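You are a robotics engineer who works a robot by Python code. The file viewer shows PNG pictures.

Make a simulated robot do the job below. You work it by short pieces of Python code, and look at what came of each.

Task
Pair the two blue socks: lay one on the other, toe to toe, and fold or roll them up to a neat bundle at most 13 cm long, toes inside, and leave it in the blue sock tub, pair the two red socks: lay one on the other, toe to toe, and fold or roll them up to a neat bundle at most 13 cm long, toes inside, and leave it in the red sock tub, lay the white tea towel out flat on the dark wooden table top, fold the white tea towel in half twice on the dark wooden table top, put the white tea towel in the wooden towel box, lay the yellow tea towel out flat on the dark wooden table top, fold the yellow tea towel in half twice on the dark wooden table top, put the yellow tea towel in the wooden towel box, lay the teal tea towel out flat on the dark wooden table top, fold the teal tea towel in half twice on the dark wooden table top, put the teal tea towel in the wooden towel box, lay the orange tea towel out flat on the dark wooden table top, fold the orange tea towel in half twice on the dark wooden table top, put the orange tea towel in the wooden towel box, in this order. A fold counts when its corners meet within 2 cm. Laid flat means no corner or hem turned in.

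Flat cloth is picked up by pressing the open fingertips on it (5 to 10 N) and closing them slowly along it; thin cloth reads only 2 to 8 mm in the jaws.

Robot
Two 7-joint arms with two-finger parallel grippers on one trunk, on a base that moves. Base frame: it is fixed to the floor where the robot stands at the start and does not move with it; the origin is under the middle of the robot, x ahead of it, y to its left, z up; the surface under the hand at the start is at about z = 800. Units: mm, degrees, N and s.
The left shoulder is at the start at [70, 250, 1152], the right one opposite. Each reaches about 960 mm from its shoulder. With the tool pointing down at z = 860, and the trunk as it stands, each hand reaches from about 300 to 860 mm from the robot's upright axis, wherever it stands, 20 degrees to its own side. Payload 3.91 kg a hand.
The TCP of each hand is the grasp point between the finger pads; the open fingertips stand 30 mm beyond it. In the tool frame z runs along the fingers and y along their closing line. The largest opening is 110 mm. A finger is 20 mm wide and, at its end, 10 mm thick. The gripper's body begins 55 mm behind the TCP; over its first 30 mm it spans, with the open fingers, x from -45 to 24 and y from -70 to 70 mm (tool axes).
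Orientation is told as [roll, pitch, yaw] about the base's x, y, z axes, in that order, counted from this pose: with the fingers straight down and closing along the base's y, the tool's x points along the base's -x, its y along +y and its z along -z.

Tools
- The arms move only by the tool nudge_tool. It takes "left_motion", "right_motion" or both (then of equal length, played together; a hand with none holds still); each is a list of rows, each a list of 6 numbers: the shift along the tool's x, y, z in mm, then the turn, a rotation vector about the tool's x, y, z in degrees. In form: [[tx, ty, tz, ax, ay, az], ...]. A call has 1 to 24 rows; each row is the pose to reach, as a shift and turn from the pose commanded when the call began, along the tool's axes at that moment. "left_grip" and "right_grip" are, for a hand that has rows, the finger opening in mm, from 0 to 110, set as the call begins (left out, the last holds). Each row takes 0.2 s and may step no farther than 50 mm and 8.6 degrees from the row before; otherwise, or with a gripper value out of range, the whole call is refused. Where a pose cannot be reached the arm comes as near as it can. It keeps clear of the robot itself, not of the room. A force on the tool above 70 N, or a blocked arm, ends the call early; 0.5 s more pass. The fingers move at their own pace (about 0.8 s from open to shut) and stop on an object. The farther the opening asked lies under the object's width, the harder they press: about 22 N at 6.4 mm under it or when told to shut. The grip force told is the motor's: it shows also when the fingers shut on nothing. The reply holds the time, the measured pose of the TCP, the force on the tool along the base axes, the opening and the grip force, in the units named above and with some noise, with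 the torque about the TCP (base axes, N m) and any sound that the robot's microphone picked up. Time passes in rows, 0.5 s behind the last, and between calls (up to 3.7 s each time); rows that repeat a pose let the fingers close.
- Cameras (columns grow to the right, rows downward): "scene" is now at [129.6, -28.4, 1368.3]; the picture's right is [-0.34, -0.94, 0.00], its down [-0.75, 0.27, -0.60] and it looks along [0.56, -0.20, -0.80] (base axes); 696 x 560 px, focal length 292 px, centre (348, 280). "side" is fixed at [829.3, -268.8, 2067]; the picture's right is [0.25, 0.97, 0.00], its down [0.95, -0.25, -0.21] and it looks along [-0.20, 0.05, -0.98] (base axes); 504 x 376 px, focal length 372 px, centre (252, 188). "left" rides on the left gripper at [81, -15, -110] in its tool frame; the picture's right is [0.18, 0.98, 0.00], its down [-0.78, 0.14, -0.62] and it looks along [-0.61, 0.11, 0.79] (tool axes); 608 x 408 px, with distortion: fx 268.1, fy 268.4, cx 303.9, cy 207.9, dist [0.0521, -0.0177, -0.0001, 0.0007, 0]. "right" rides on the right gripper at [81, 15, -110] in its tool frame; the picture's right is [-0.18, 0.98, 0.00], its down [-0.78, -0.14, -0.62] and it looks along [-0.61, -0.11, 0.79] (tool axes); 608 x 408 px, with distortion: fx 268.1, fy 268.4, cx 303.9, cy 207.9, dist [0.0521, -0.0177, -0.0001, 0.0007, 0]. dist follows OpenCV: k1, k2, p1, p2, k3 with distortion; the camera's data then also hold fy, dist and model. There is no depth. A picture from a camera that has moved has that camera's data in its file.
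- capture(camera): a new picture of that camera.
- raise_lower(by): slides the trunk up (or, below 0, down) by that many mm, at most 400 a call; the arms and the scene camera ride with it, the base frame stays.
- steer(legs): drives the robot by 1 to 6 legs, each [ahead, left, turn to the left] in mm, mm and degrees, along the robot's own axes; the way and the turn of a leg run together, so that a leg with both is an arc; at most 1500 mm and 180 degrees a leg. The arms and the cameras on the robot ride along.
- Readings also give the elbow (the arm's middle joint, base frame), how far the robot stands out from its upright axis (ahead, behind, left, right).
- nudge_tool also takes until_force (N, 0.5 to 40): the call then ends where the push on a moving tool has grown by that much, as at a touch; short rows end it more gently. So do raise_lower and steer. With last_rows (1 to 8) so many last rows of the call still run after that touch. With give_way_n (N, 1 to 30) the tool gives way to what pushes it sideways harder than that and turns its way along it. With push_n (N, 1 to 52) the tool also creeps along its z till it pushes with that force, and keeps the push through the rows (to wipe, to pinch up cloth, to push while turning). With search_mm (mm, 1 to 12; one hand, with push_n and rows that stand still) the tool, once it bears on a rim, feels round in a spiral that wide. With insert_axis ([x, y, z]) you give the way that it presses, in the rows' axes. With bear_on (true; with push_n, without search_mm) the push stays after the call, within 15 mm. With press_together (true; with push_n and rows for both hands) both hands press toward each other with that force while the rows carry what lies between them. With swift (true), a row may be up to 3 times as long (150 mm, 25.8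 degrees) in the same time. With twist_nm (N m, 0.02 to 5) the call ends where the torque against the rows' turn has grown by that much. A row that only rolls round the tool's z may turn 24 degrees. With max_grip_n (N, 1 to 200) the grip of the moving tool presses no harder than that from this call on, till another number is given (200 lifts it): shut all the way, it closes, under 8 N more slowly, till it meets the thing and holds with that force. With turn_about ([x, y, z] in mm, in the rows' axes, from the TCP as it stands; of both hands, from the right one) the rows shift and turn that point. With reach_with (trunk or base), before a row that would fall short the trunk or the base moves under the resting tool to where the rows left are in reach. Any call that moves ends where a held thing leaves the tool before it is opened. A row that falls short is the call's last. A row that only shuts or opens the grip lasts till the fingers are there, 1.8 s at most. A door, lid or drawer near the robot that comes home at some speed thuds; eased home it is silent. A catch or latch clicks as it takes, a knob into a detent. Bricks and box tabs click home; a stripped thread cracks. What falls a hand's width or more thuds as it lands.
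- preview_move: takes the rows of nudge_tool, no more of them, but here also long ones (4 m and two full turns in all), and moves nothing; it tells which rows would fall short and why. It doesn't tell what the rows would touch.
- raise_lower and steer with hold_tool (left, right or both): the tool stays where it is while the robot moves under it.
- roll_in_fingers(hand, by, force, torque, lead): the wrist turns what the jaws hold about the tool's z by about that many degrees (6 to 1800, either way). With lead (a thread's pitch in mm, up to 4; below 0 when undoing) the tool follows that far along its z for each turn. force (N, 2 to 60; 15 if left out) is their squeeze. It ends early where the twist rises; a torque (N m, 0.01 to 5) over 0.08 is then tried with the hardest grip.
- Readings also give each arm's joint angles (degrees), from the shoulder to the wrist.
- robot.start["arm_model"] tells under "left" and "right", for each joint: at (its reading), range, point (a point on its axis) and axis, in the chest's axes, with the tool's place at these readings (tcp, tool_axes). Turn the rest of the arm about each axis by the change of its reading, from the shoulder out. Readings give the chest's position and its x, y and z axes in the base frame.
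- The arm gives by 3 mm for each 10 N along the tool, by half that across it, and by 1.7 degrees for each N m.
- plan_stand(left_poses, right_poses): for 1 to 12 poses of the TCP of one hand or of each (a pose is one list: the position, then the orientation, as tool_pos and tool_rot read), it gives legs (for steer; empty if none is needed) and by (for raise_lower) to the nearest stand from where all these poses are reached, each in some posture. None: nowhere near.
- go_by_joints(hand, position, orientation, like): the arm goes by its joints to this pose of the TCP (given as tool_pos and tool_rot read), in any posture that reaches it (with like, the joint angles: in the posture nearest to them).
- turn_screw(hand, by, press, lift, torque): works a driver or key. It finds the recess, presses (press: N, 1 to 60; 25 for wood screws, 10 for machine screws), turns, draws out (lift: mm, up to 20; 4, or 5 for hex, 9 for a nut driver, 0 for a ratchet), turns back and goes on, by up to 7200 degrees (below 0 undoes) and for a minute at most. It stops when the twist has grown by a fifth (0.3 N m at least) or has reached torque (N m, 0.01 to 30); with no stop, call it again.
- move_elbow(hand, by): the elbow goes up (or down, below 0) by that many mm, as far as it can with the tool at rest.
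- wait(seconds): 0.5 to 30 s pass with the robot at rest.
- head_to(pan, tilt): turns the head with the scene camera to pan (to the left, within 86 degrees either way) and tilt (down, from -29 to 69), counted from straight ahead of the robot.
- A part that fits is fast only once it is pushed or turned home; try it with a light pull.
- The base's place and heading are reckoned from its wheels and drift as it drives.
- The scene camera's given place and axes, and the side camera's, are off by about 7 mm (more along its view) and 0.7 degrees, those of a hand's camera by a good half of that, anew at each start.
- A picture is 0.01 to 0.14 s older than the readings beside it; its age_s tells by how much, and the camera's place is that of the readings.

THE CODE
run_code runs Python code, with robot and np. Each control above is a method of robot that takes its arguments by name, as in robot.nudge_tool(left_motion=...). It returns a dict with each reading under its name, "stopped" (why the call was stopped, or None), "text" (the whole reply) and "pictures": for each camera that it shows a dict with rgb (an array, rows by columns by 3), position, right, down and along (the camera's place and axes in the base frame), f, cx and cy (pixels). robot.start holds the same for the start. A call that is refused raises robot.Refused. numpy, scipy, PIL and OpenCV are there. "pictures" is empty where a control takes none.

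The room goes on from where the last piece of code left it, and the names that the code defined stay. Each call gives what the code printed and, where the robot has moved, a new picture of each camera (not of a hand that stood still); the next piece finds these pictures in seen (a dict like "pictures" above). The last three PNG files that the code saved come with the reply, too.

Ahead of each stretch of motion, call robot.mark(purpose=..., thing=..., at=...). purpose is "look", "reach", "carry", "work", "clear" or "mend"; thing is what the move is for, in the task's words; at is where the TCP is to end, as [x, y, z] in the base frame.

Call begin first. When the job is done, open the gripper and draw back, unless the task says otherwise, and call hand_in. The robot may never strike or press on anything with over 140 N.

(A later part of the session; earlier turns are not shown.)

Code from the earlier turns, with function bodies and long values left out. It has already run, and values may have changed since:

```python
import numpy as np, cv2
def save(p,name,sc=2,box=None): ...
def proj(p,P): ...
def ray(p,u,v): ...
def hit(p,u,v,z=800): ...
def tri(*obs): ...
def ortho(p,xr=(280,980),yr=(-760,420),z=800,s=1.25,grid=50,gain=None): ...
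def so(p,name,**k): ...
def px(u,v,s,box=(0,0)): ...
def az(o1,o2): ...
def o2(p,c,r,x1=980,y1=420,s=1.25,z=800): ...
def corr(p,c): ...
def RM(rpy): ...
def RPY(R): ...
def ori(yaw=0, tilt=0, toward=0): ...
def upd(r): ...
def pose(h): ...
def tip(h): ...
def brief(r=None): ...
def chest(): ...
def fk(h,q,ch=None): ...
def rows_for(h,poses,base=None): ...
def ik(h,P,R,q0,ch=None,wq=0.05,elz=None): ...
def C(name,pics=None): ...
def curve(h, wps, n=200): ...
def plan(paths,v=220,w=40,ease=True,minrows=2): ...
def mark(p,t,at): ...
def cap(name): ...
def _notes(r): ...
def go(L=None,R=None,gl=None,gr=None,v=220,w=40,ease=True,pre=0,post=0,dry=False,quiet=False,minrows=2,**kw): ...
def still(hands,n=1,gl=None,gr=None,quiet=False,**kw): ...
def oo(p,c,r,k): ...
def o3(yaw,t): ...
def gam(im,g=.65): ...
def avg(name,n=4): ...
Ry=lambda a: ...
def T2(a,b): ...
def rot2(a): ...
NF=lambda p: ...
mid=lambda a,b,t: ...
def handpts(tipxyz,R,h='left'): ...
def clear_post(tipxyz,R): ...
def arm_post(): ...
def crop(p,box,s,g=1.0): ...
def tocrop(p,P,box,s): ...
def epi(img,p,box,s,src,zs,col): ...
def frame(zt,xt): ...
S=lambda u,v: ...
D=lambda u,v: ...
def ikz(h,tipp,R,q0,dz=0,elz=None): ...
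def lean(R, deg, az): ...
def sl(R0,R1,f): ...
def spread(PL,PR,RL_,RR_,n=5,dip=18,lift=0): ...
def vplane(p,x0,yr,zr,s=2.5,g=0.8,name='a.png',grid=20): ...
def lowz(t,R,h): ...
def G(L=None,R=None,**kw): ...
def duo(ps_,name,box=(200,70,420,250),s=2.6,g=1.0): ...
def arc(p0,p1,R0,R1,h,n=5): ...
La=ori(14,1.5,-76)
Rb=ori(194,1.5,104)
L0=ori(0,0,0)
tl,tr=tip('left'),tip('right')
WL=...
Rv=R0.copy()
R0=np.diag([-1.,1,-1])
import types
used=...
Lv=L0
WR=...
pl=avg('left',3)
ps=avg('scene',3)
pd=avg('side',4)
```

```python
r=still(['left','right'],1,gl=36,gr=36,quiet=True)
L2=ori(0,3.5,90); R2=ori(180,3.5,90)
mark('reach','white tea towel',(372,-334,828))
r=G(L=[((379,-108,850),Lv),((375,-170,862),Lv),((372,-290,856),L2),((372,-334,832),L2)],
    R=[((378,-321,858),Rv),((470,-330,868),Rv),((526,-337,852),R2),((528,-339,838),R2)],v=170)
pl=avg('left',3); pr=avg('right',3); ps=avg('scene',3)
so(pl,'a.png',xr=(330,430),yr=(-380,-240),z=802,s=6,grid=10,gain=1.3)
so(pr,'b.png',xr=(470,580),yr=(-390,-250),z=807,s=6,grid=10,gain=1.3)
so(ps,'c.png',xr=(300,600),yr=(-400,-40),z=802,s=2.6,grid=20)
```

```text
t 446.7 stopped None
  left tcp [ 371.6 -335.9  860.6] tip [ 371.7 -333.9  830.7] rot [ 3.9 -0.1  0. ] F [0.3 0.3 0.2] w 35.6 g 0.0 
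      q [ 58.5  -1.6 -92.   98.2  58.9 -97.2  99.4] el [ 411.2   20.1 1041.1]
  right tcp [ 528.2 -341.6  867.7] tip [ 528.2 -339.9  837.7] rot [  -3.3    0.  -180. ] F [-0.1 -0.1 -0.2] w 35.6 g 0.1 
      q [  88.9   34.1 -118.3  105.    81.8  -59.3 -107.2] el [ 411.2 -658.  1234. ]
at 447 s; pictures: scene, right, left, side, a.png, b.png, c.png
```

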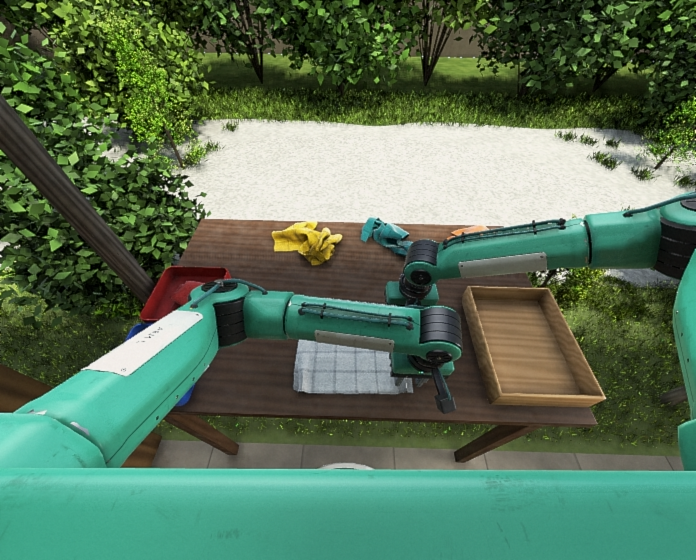

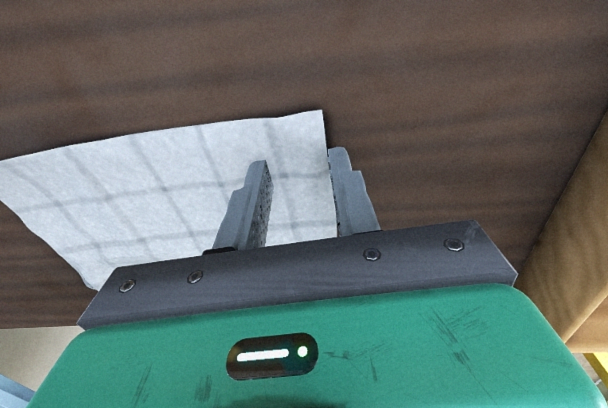

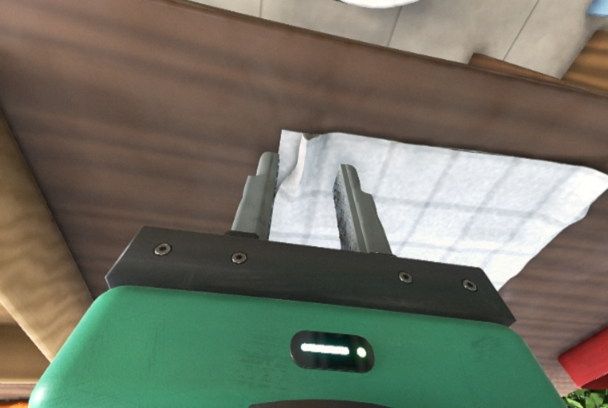

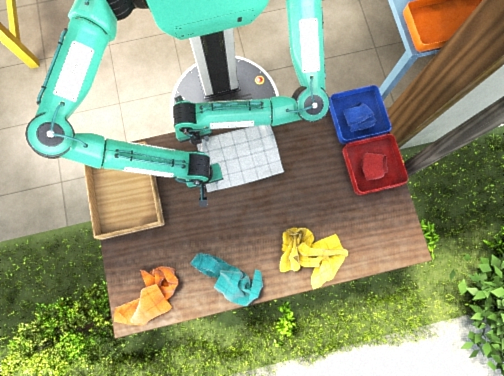

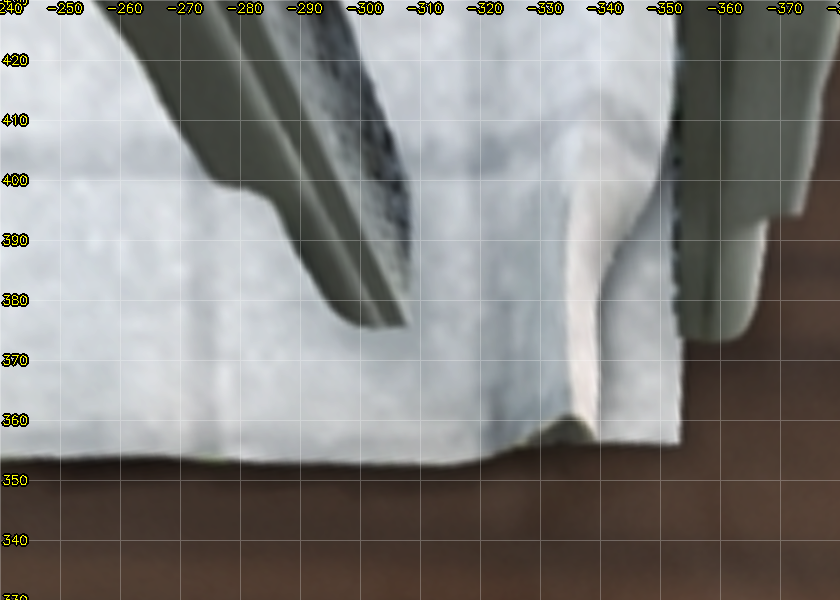

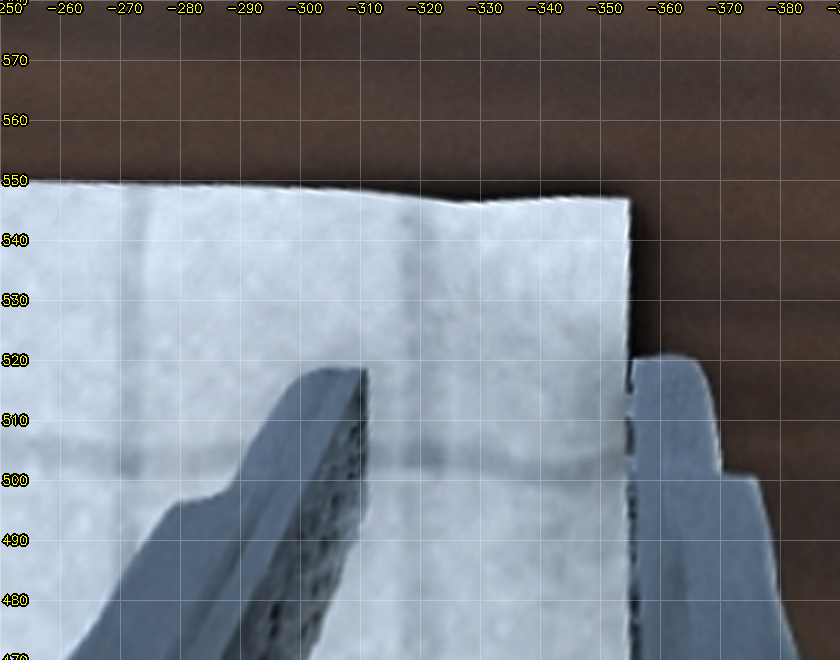

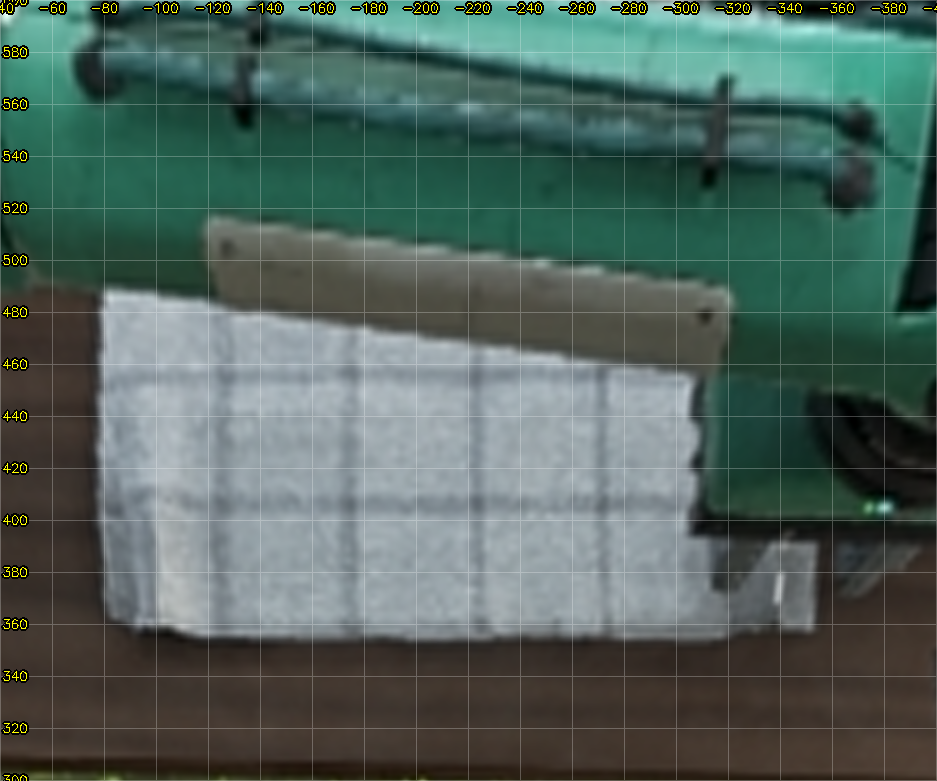

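```python
mark('reach','white tea towel',(372,-338,800))
r=G(L=[((372,-338,802.5),L2)],R=[((528,-340,809.5),R2)],v=45,quiet=True)
r=still(['left','right'],4,push_n=6)
pA=avg('left',2)
def ystep(hs,w,dy,tilt,yaws,n=6,az=90):
    d=np.array([np.cos(np.radians(az)),np.sin(np.radians(az)),0])
    kw={}
    for h in hs:
        kw['L' if h=='left' else 'R']=[(tip(h)+dy*d,ori(yaws[h],tilt,az))]
        kw['gl' if h=='left' else 'gr']=w
    return go(**kw,v=40,w=12,ease=False,push_n=n,quiet=True)
YW={'left':0,'right':180}
r=ystep(['left','right'],24,6,5.8,YW); brief()
pB=avg('left',2)
duo([pA,pB],'a.png')
```

```text
t 449.1 stopped None
  left tcp [ 372.4 -339.4  829.2] tip [ 372.5 -337.6  799.3] rot [ 3.4 -0.1 -0.1] F [0.9 0.8 7.3] w 35.4 g 0.2 
      q [ 56.2  -1.7 -93.7  95.   56.3 -94.   97.6] el [ 402.2   19.  1027.9]
  right tcp [ 528.3 -341.1  836.1] tip [ 528.3 -339.2  806.2] rot [  -3.7    0.  -180. ] F [-0.3 -1.4  6.4] w 35.6 g 0.3 
      q [  85.4   33.2 -118.8  102.2   79.5  -57.  -107.6] el [ 413.  -652.9 1214.1]
t 450.0 stopped None
  left tcp [ 372.  -337.2  829.8] tip [ 372.  -334.5  799.9] rot [ 5.1  0.1 -0.2] F [ 1.1 -5.2  6.2] w 23.7 g 2.3 
      q [ 56.5  -2.  -93.9  94.7  57.  -95.4  97.7] el [ 403.1   17.  1028.7]
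  right tcp [ 528.1 -340.3  836.5] tip [ 528.1 -337.6  806.6] rot [ -5.1   0.  179.8] F [-0.5 -7.7  7.2] w 25.7 g 3.2 
      q [  85.1   33.6 -118.2  102.3   79.8  -56.1 -107.9] el [ 411.  -655.9 1211. ]
at 450 s; pictures: scene, right, left, side, a.png
```

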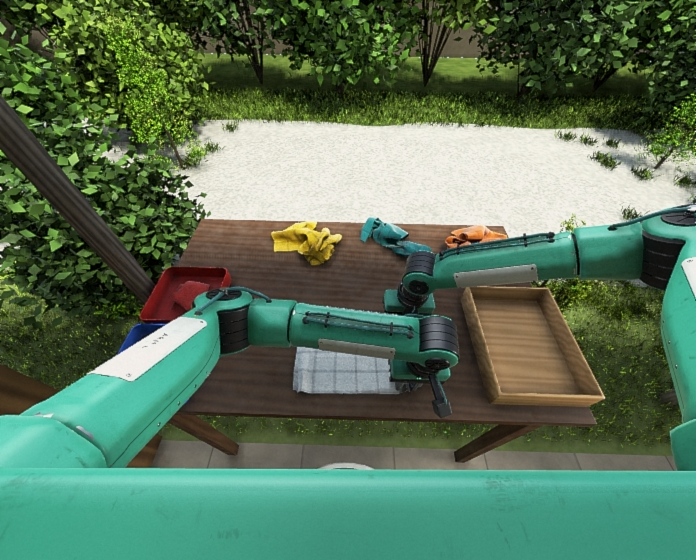

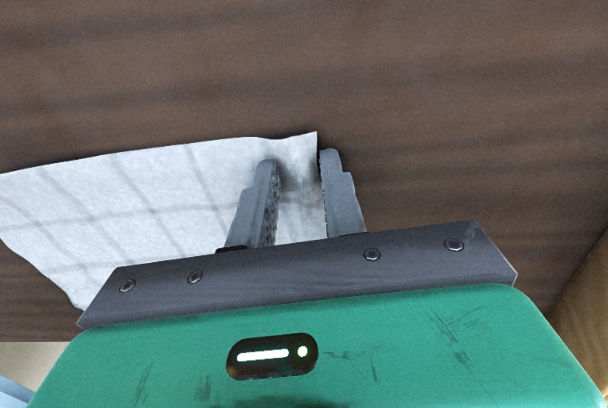

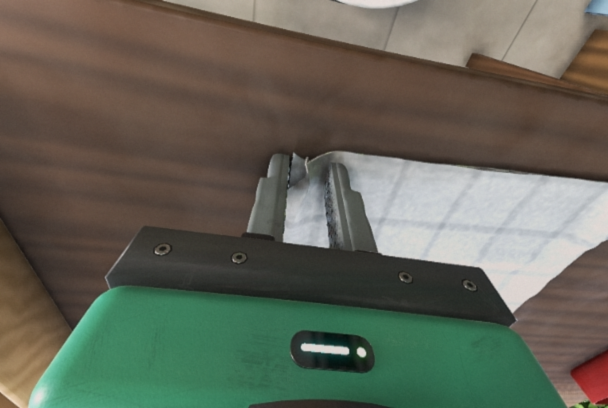

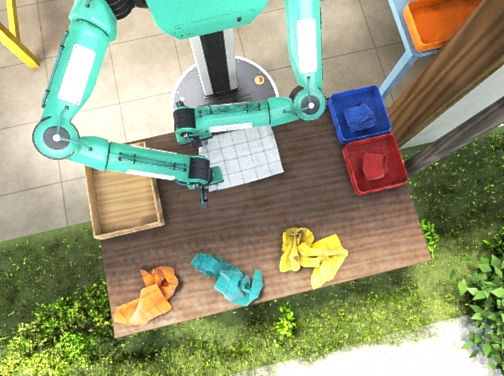

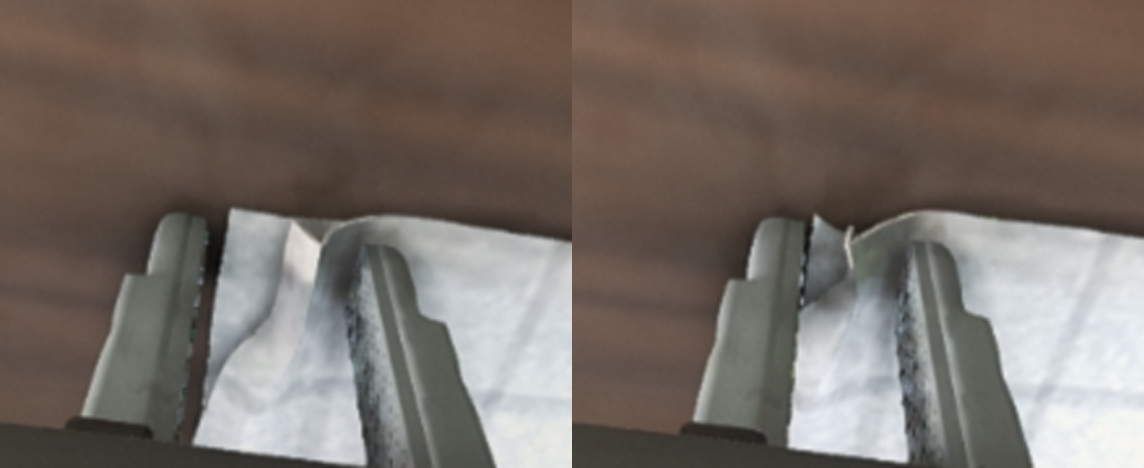

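```python
r=ystep(['left','right'],13,5,9.5,YW,n=5); brief()
pA=avg('left',2)
r=still(['left','right'],4,gl=0,gr=0,push_n=5)
pl=avg('left',3); pr=avg('right',3)
duo([pA,pl,pr],'a.png',box=(230,100,390,230),s=3)
ps=avg('scene',3)
so(ps,'c.png',xr=(300,600),yr=(-400,-40),z=802,s=2.6,grid=20)
```

```text
NOTE ['stopped in row 2 (right hand): the held thing left the tool; the commanded pose is now the measured one']
t 451.0 stopped stopped in row 2 (right hand): the held thing left the tool; the commanded pose is now the measured one
  left tcp [ 373.5 -332.6  830.4] tip [ 373.4 -328.7  800.7] rot [7.4 0.2 0.3] F [0.6 0.  0.7] w 10.4 g 0.2 
      q [ 56.7  -2.9 -94.   93.7  57.7 -97.5  98. ] el [ 402.7   12.  1029.9]
  right tcp [ 527.8 -333.8  836.4] tip [ 527.7 -329.8  806.7] rot [  -7.7   -0.2 -179.7] F [-0.2  0.2  1.1] w 10.9 g 0.1 
      q [  84.3   34.6 -117.3  102.5   80.4  -54.2 -109.7] el [ 406.9 -660.8 1207. ]
t 452.9 stopped None
  left tcp [ 372.1 -334.6  829.7] tip [ 372.  -330.6  800. ] rot [7.6 0.2 0.2] F [0.6 0.5 5.7] w 2.6 g 21.5 
      q [ 56.6  -3.  -94.1  93.4  57.7 -97.6  97.9] el [ 402.1   10.2 1029.8]
  right tcp [ 528.2 -335.4  836.8] tip [ 528.2 -331.3  807.1] rot [  -7.9    0.1 -179.7] F [-0.5 -0.8  4.8] w 2.6 g 21.9 
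      q [  84.2   34.7 -117.2  102.5   80.2  -54.1 -109.7] el [ 407.  -662.  1206.9]
at 453 s; pictures: scene, right, left, side, a.png, c.png
```

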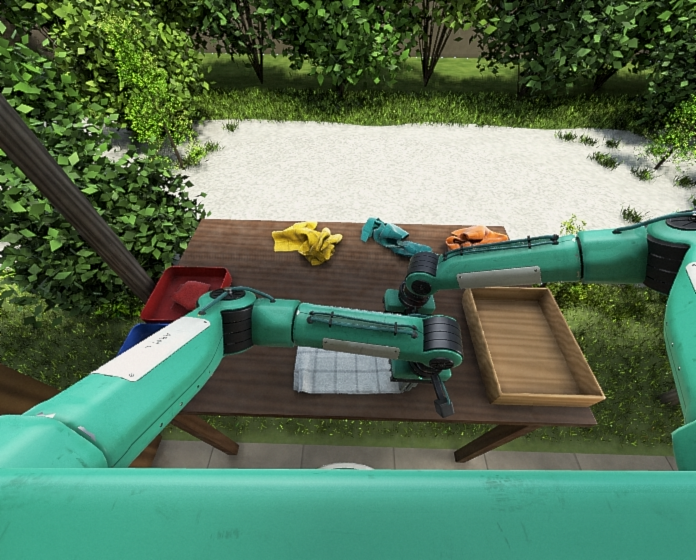

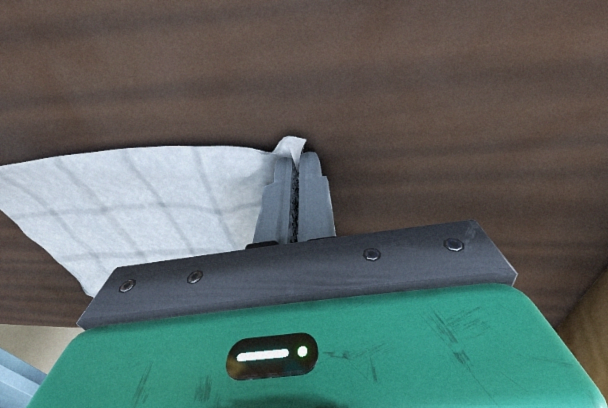

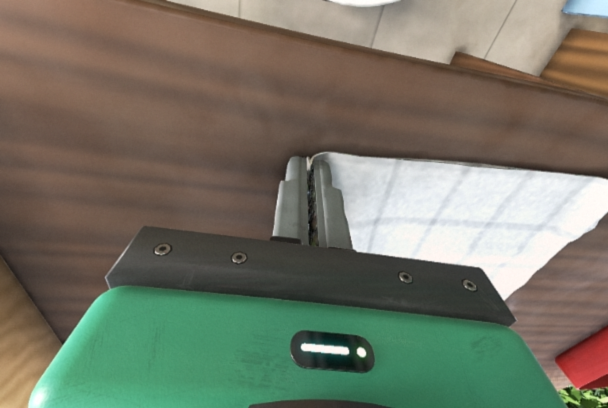

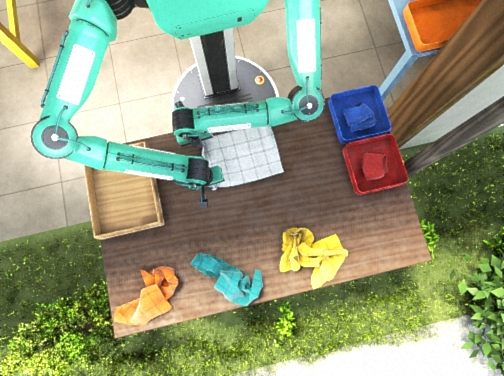

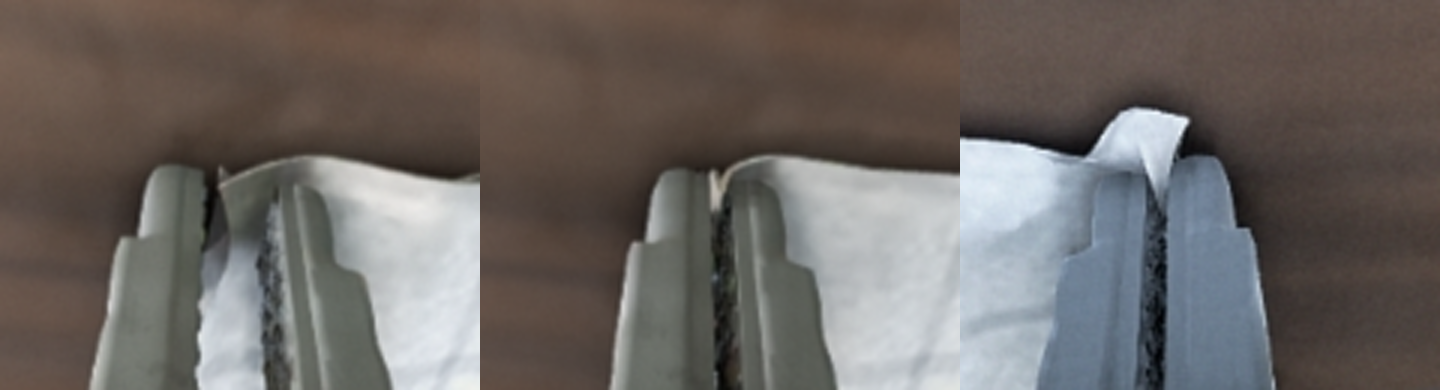

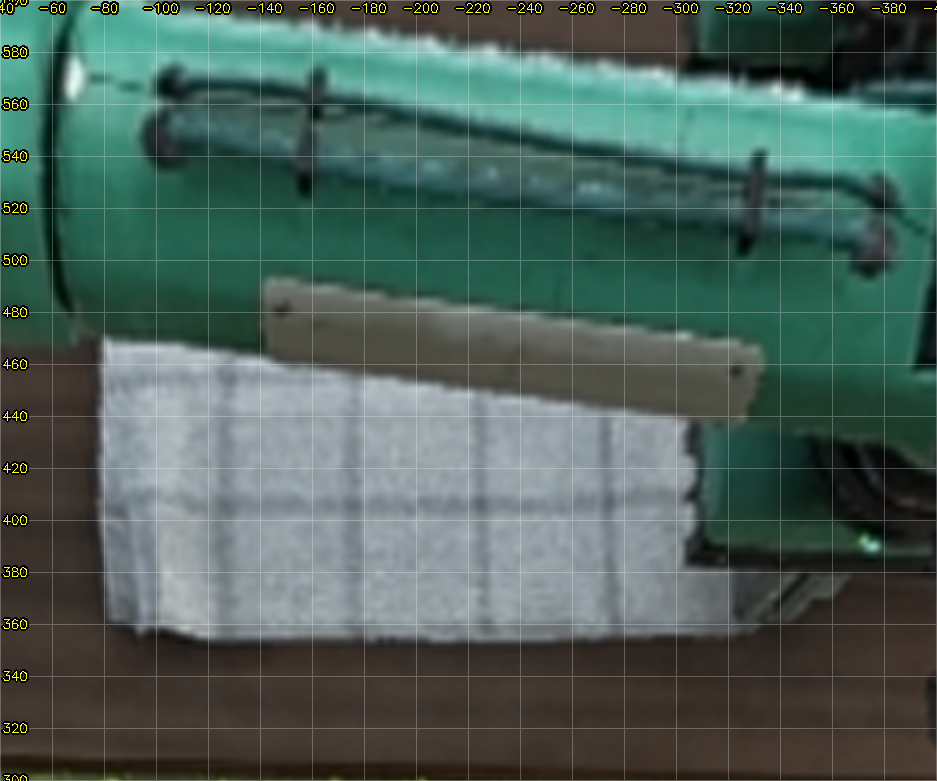

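```python
tl,tr=tip('left'),tip('right')
mark('work','white tea towel',(372,-108,820))
r=G(L=[(tl+[0,7,32],None)],R=[(tr+[0,7,32],None)],v=90)
pl=avg('left',2); pr=avg('right',2); ps=avg('scene',2)
duo([pl,pr],'b.png',box=(150,30,470,250),s=2)
```

```text
t 454.0 stopped None
  left tcp [ 372.5 -327.8  859.9] tip [ 372.3 -323.8  830.2] rot [7.6 0.3 0.3] F [0.4 0.2 0.2] w 2.6 g 22.1 
      q [  58.2   -2.1  -91.8   97.1   59.6 -100.8   99.2] el [ 408.9   17.1 1039.1]
  right tcp [ 528.2 -328.6  866.7] tip [ 528.2 -324.5  837. ] rot [  -7.9    0.1 -179.6] F [ 0.   0.2 -0.4] w 2.6 g 21.8 
      q [  86.6   35.2 -115.6  104.9   81.9  -56.7 -108.9] el [ 406.9 -663.9 1222. ]
at 454 s; pictures: scene, right, left, side, b.png
```

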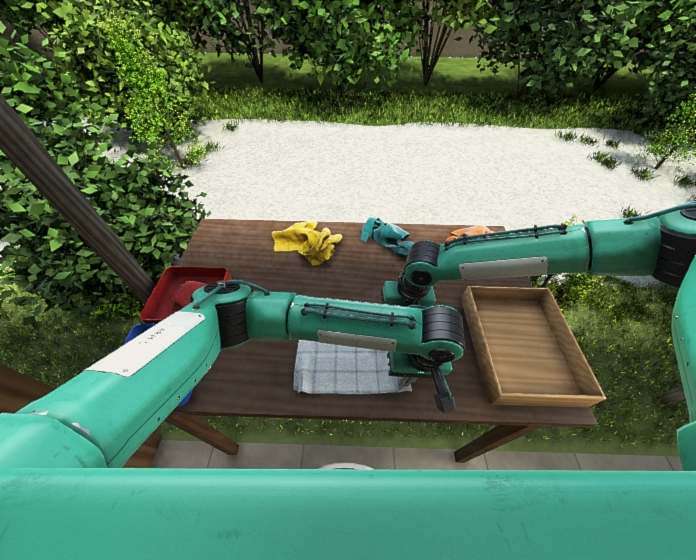

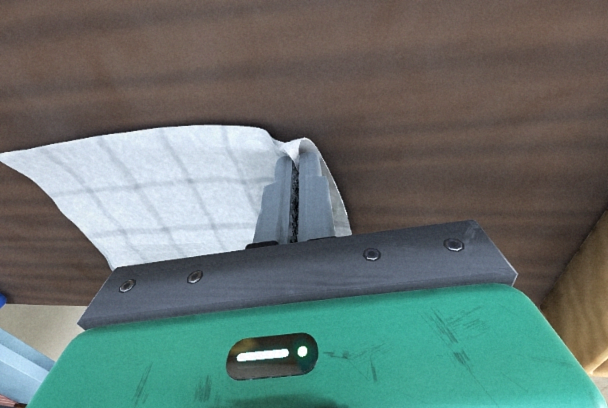

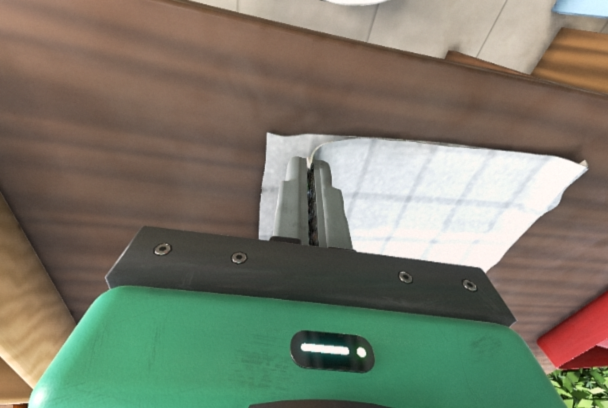

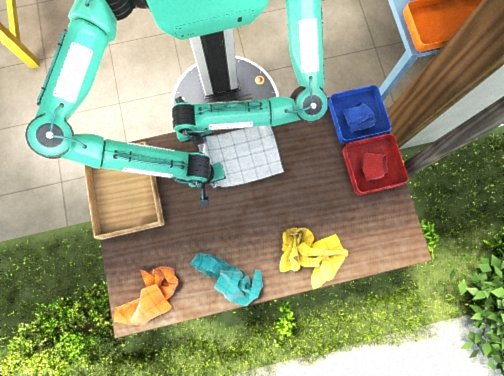

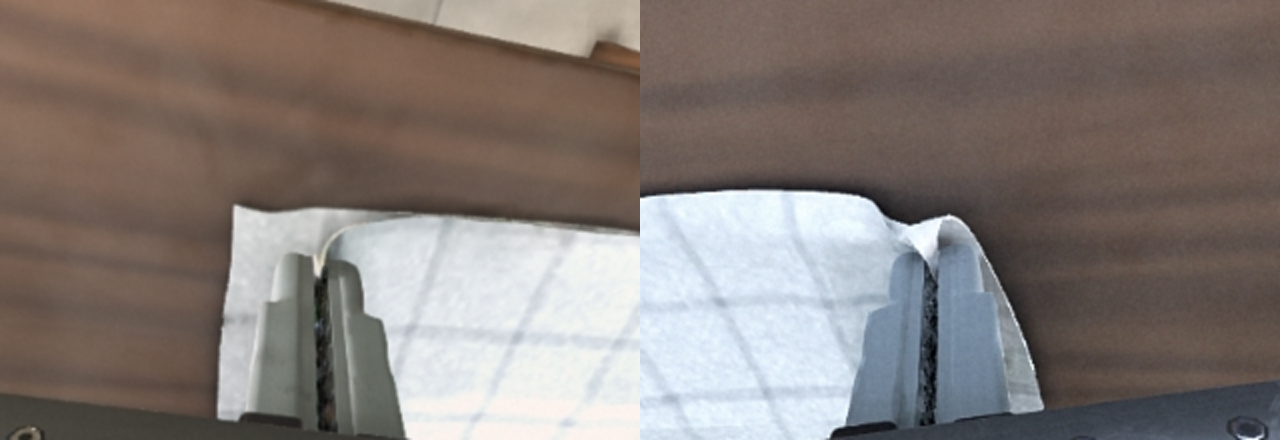

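```python
L3=ori(0,33,-90); R3=ori(180,33,-90)
Lc,Rc=pose('left')[1],pose('right')[1]
def f2(x0,x1,z0,Ra_,Rb_):
    return [((x0,-290,z0+68),sl(Ra_,Rb_,.15)),(((x0+x1)/2,-222,z0+92),sl(Ra_,Rb_,.45)),((x1,-155,z0+62),sl(Ra_,Rb_,.8)),((x1,-116,z0+17),Rb_)]
mark('work','white tea towel',(376,-116,817))
r=G(L=f2(372,376,800,Lc,L3),R=f2(528,532,806,Rc,R3),v=150)
pl=avg('left',3); pr=avg('right',3); ps=avg('scene',3); pd=avg('side',4)
so(pl,'a.png',xr=(320,460),yr=(-300,-50),z=802,s=4,grid=10,gain=1.3)
so(pd,'c.png',xr=(300,600),yr=(-400,-40),z=802,s=2.6,grid=20,gain=1.5)
so(ps,'b.png',xr=(300,600),yr=(-400,-40),z=802,s=2.6,grid=20)
```

```text
t 457.1 stopped None
  left tcp [376.  -99.6 842.4] tip [ 376.1 -115.9  817.2] rot [-32.8  -0.3  -0.2] F [-0.3  0.4  0.9] w 2.6 g 22.7 
      q [ 41.7  50.8 -79.2 125.1  60.6 -53.6  69. ] el [ 252.   349.  1050.9]
  right tcp [532.6 -99.6 848.3] tip [ 532.5 -115.9  823.1] rot [ 33.   -0.2 179.8] F [-0.4 -0.5 -0.6] w 2.3 g 22.0 
      q [  81.   -16.9 -119.5   60.2   89.5  -94.8 -100.5] el [ 441.9 -316.  1179. ]
at 457 s; pictures: scene, right, left, side, a.png, c.png, b.png
```

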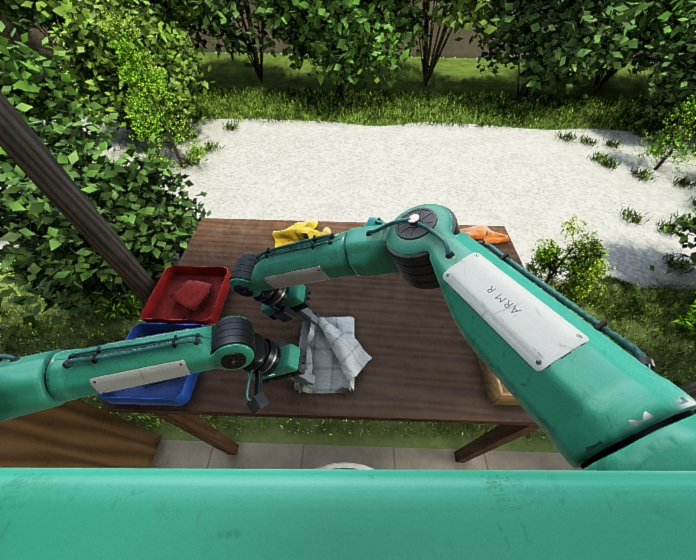

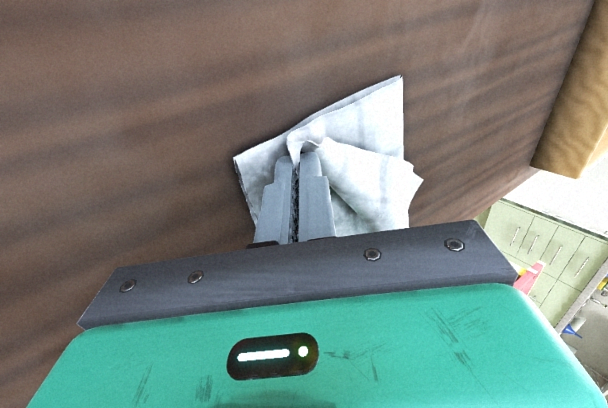

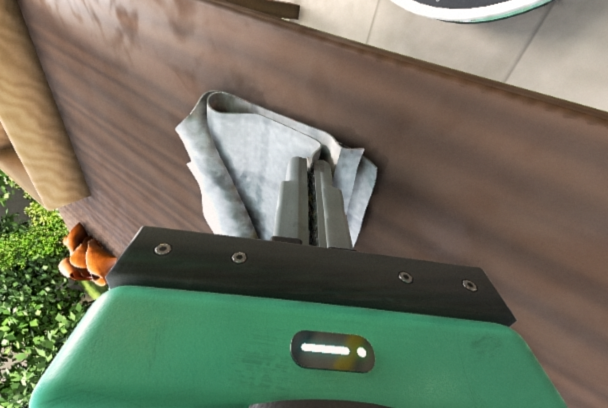

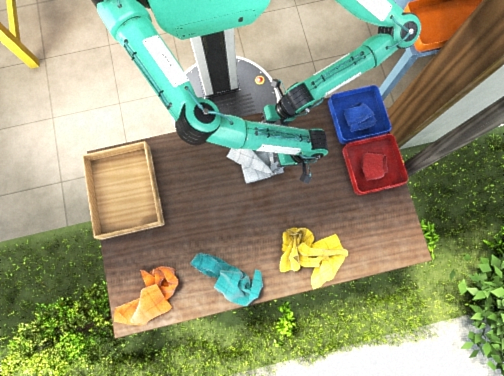

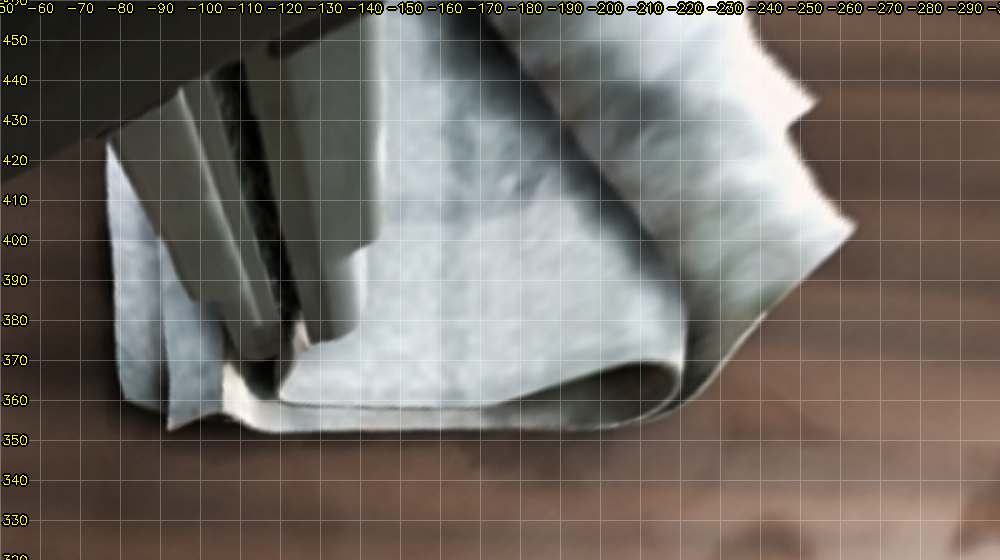

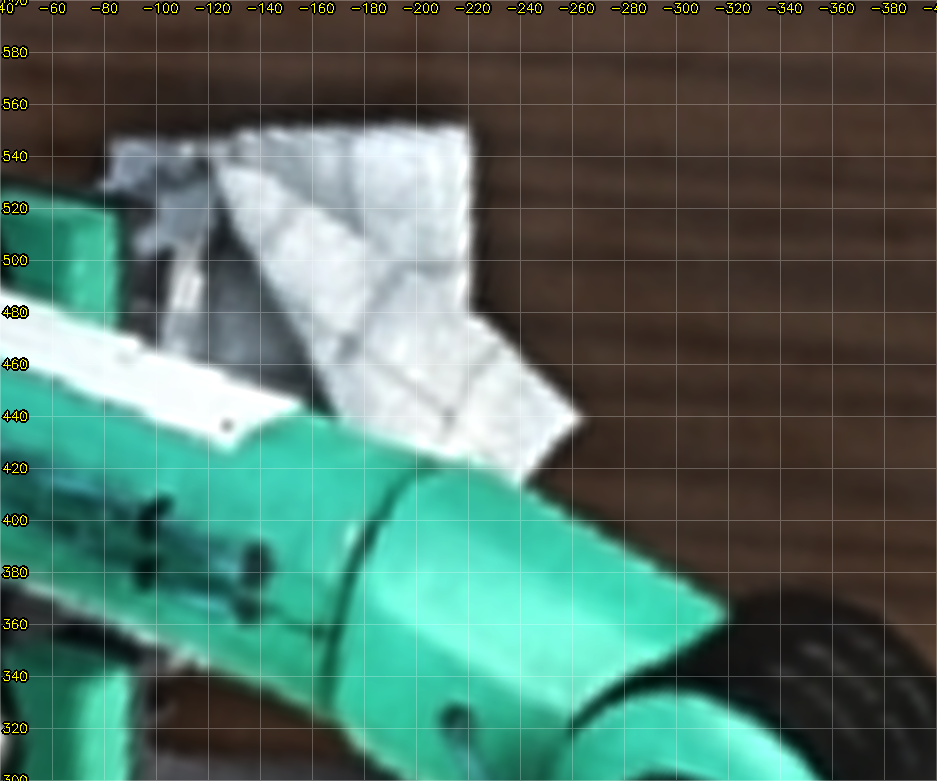

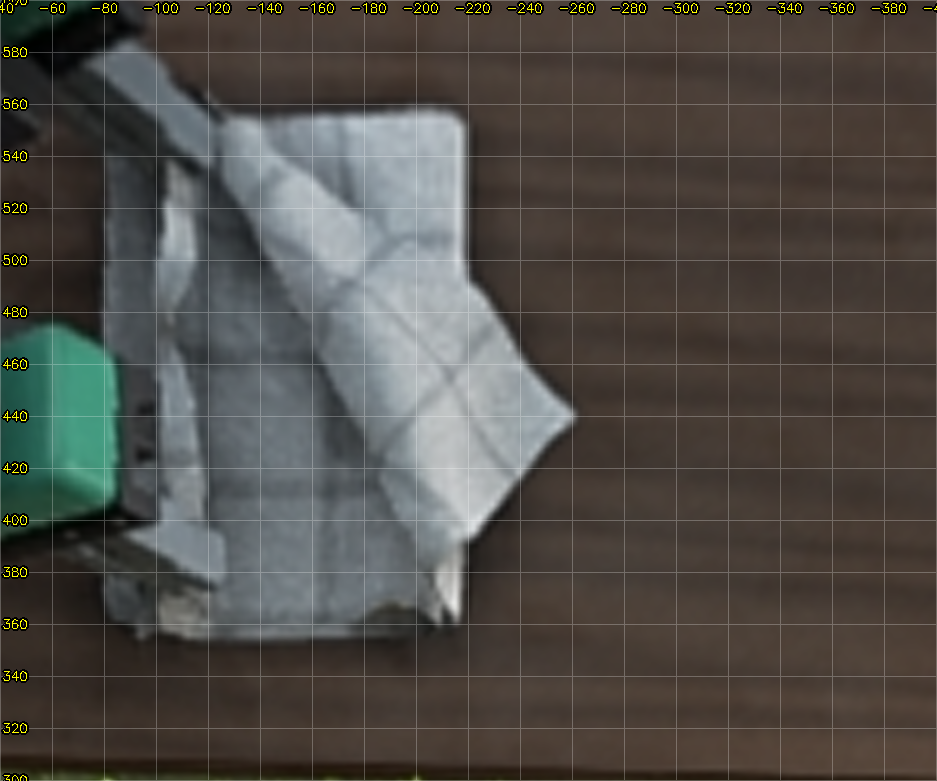

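```python
r=still(['left','right'],1,gl=26,gr=26,quiet=True)
ax=-L3[:,2]
mark('clear','white tea towel',tip('left')+34*ax)
r=G(L=[(tip('left')+34*ax,None)],R=[(tip('right')+34*ax,None)],v=90)
pl=avg('left',3); pr=avg('right',3); ps=avg('scene',3); pd=avg('side',4)
save(gam(pl['rgb'],1.2),'a.png',4,box=(170,50,430,250))
save(gam(pr['rgb'],1.2),'c.png',4,box=(200,40,460,240))
so(ps,'b.png',xr=(330,590),yr=(-290,-50),z=802,s=3.6,grid=20)
```

```text
t 458.8 stopped None
  left tcp [376.  -80.3 870.4] tip [376.1 -96.6 845.2] rot [-32.9  -0.3  -0.2] F [-0.5  0.5  0.8] w 25.5 g 0.1 
      q [ 44.2  54.7 -78.5 128.3  64.6 -54.1  68.1] el [ 246.   367.  1075.1]
  right tcp [532.6 -80.2 876.9] tip [532.4 -96.5 851.7] rot [ 33.   -0.3 179.8] F [-0.3 -0.5 -0.6] w 26.5 g 0.1 
      q [  82.6  -18.7 -117.4   58.9   90.6  -97.3 -101.1] el [ 439.  -303.1 1193. ]
at 459 s; pictures: scene, right, left, side, a.png, c.png, b.png
```

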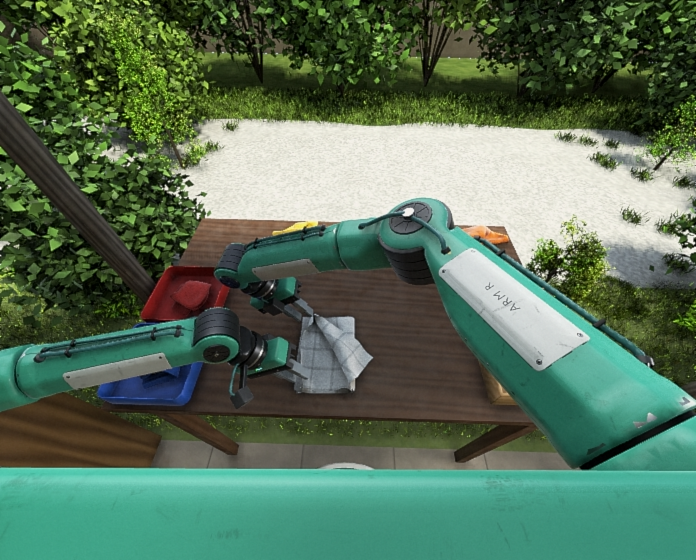

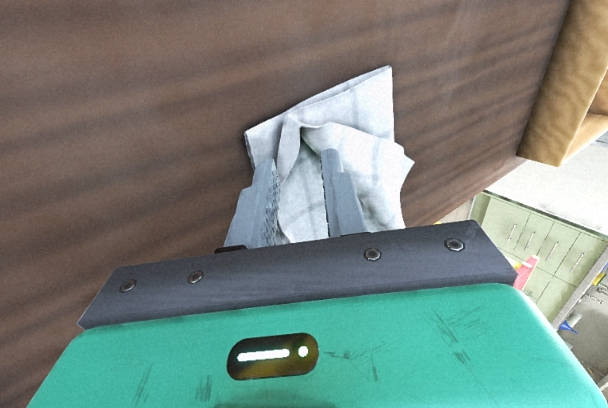

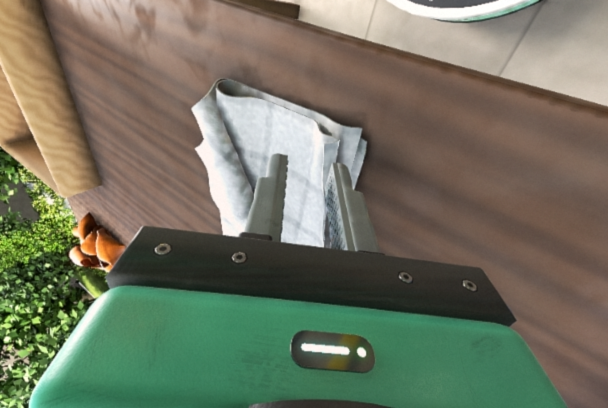

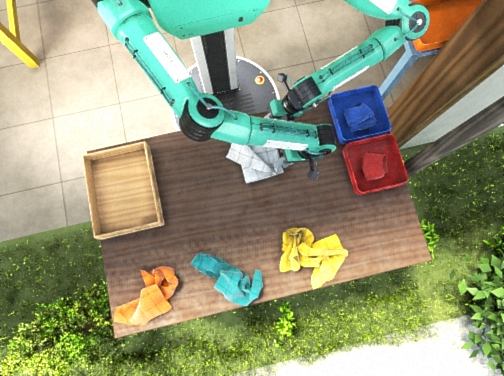

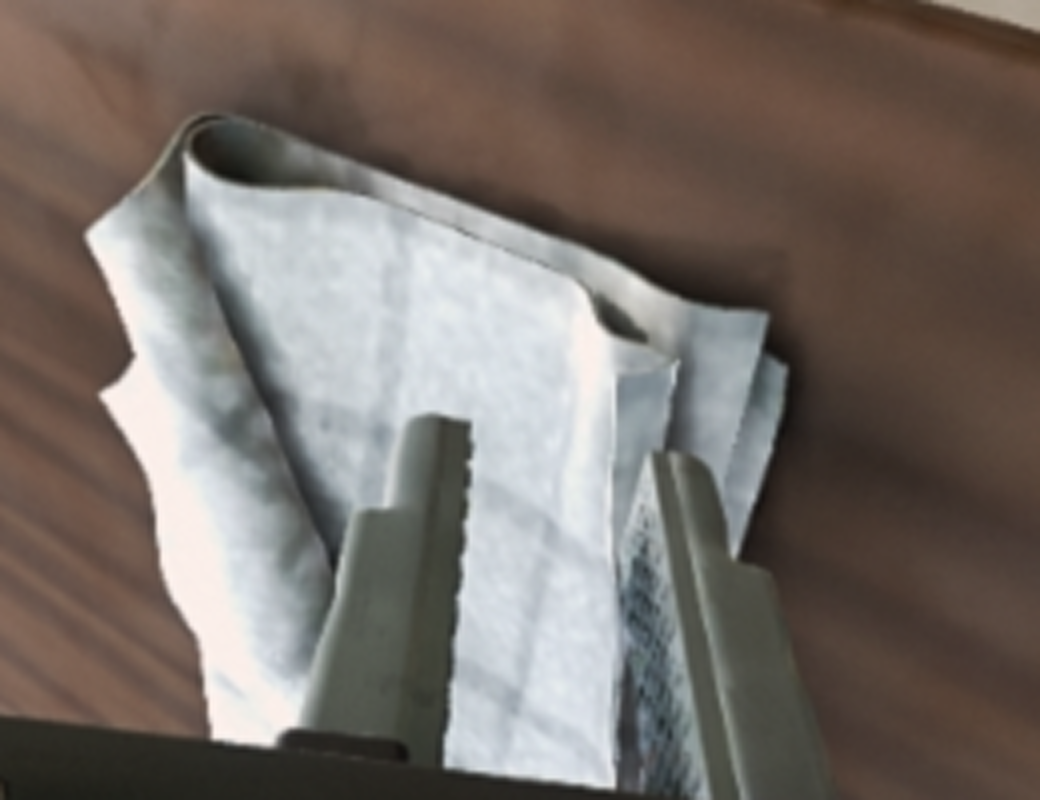

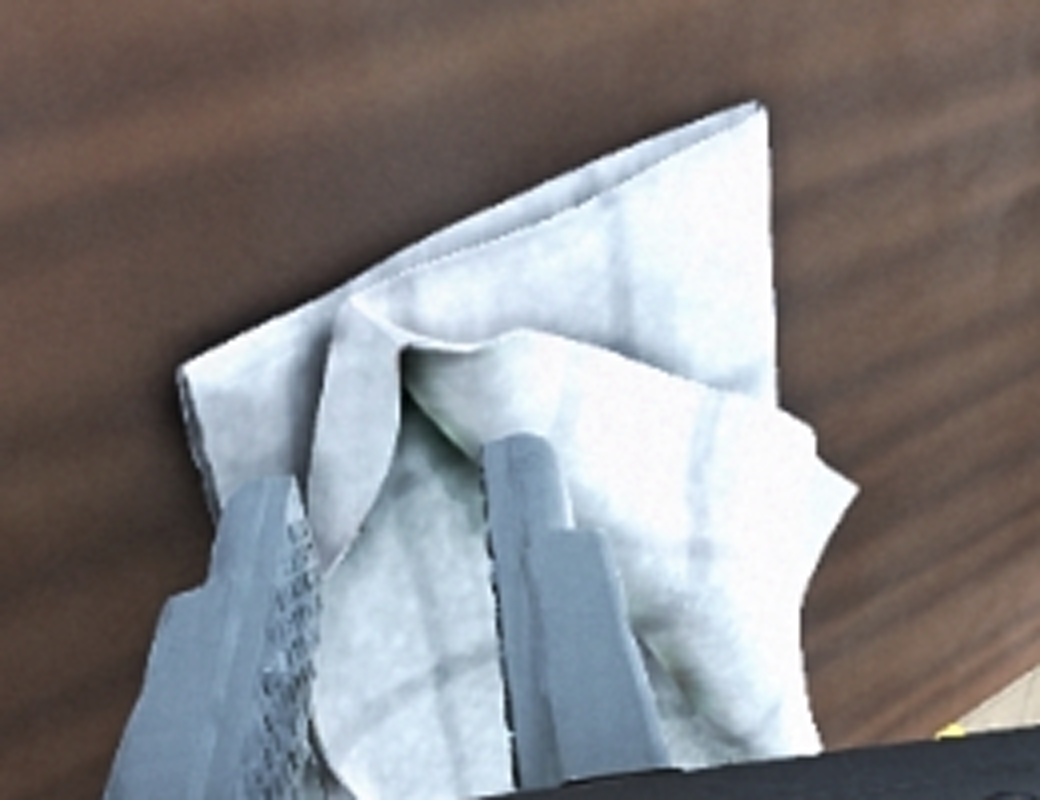

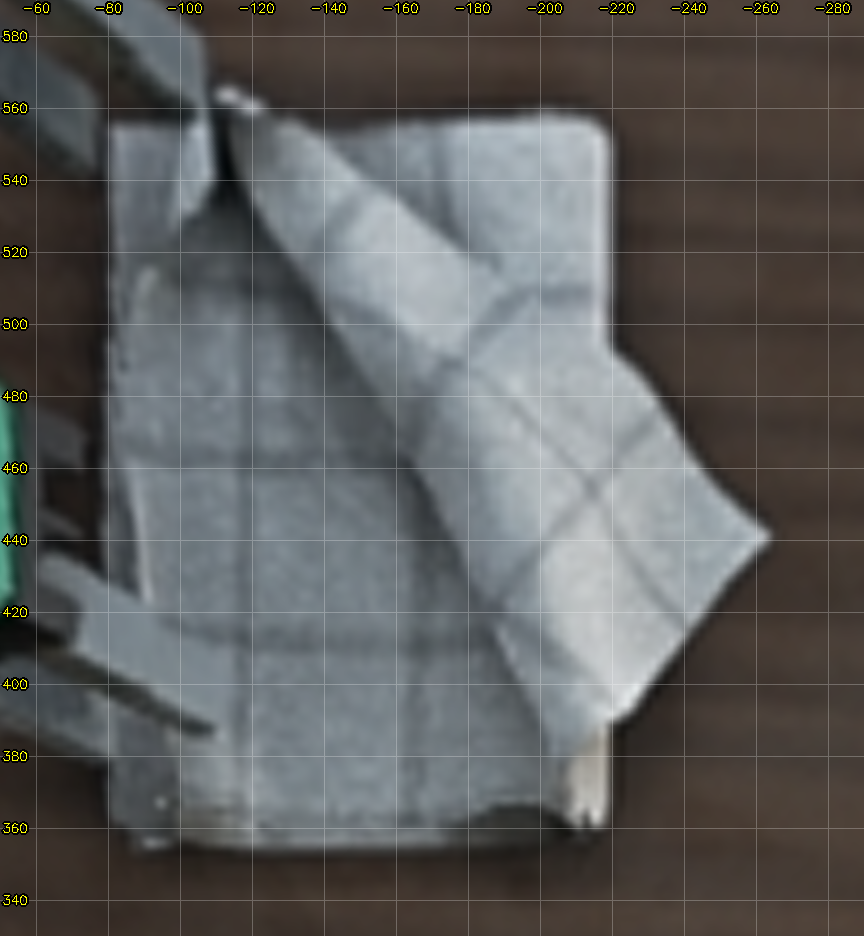

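```python
save(gam(ps['rgb'],1.0),'a.png',14,box=(285,365,345,400))
def L_(x,y): return (pl,170+x/4,50+y/4)
for n,(x,y) in dict(C=(615,372),Cc=(678,362),B=(768,313),A=(786,365),ridge=(690,302)).items():
    print(n,[hit(*L_(x,y),z).round(0).tolist() for z in (800,810,820,830)])
epi_pts={}
for z in (800,810,820,830):
    print(z, np.round(proj(ps,hit(*L_(615,372),z)),1))
```

```text
C [[373.0, -112.0, 800.0], [369.0, -107.0, 810.0], [364.0, -103.0, 820.0], [359.0, -98.0, 830.0]]
Cc [[367.0, -100.0, 800.0], [363.0, -96.0, 810.0], [358.0, -92.0, 820.0], [354.0, -88.0, 830.0]]
B [[353.0, -86.0, 800.0], [349.0, -83.0, 810.0], [346.0, -80.0, 820.0], [342.0, -77.0, 830.0]]
A [[360.0, -81.0, 800.0], [356.0, -78.0, 810.0], [352.0, -75.0, 820.0], [348.0, -73.0, 830.0]]
ridge [[356.0, -101.0, 800.0], [352.0, -97.0, 810.0], [349.0, -93.0, 820.0], [345.0, -89.0, 830.0]]
800 [307.8 384.6]
810 [305.2 385.1]
820 [302.5 385.6]
830 [299.8 386.1]
at 459 s; pictures: a.png
```

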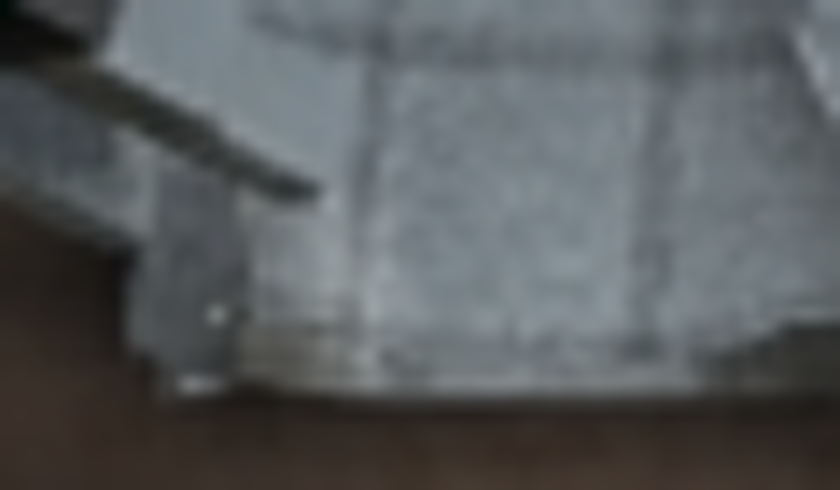

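```python
Lb=ori(0,4,90); LD=ori(6,1.5,96)
mark('work','white tea towel',(372,-54,808))
r=G(L=[((374,-100,830),sl(L3,Lb,.7)),((372,-100,808.5),Lb),((372,-80,808),Lb),((372,-54,808),Lb),((372,-50,840),Lb)],
    R=[((532,-100,885),sl(R3,Rv,.4)),((532,-170,905),sl(R3,Rv,.8)),((532,-260,910),Rv),((532,-350,910),Rv),((530,-440,910),Rv)],v=160,w=35)
pl=avg('left',3); ps=avg('scene',3)
save(gam(pl['rgb'],1.2),'a.png',4,box=(90,70,350,270))
so(ps,'b.png',xr=(330,590),yr=(-290,-50),z=802,s=3.6,grid=20)
```

```text
t 463.2 stopped None
  left tcp [371.9 -53.1 870. ] tip [371.8 -51.1 840.1] rot [3.8 0.1 0.1] F [0.4 0.2 0.3] w 25.5 g 0.2 
      q [ 55.2  41.7 -87.3 128.5  56.6 -93.7  86.2] el [ 327.1  302.9 1073.1]
  right tcp [ 530.1 -440.5  939.4] tip [ 530.2 -440.4  909.4] rot [  -0.1    0.2 -179.8] F [ 0.3 -0.2 -0.3] w 26.5 g 0.0 
      q [  92.7   49.3 -112.   110.9   84.   -70.5 -117.9] el [ 345.3 -740.1 1256. ]
at 463 s; pictures: scene, right, left, side, a.png, b.png
```

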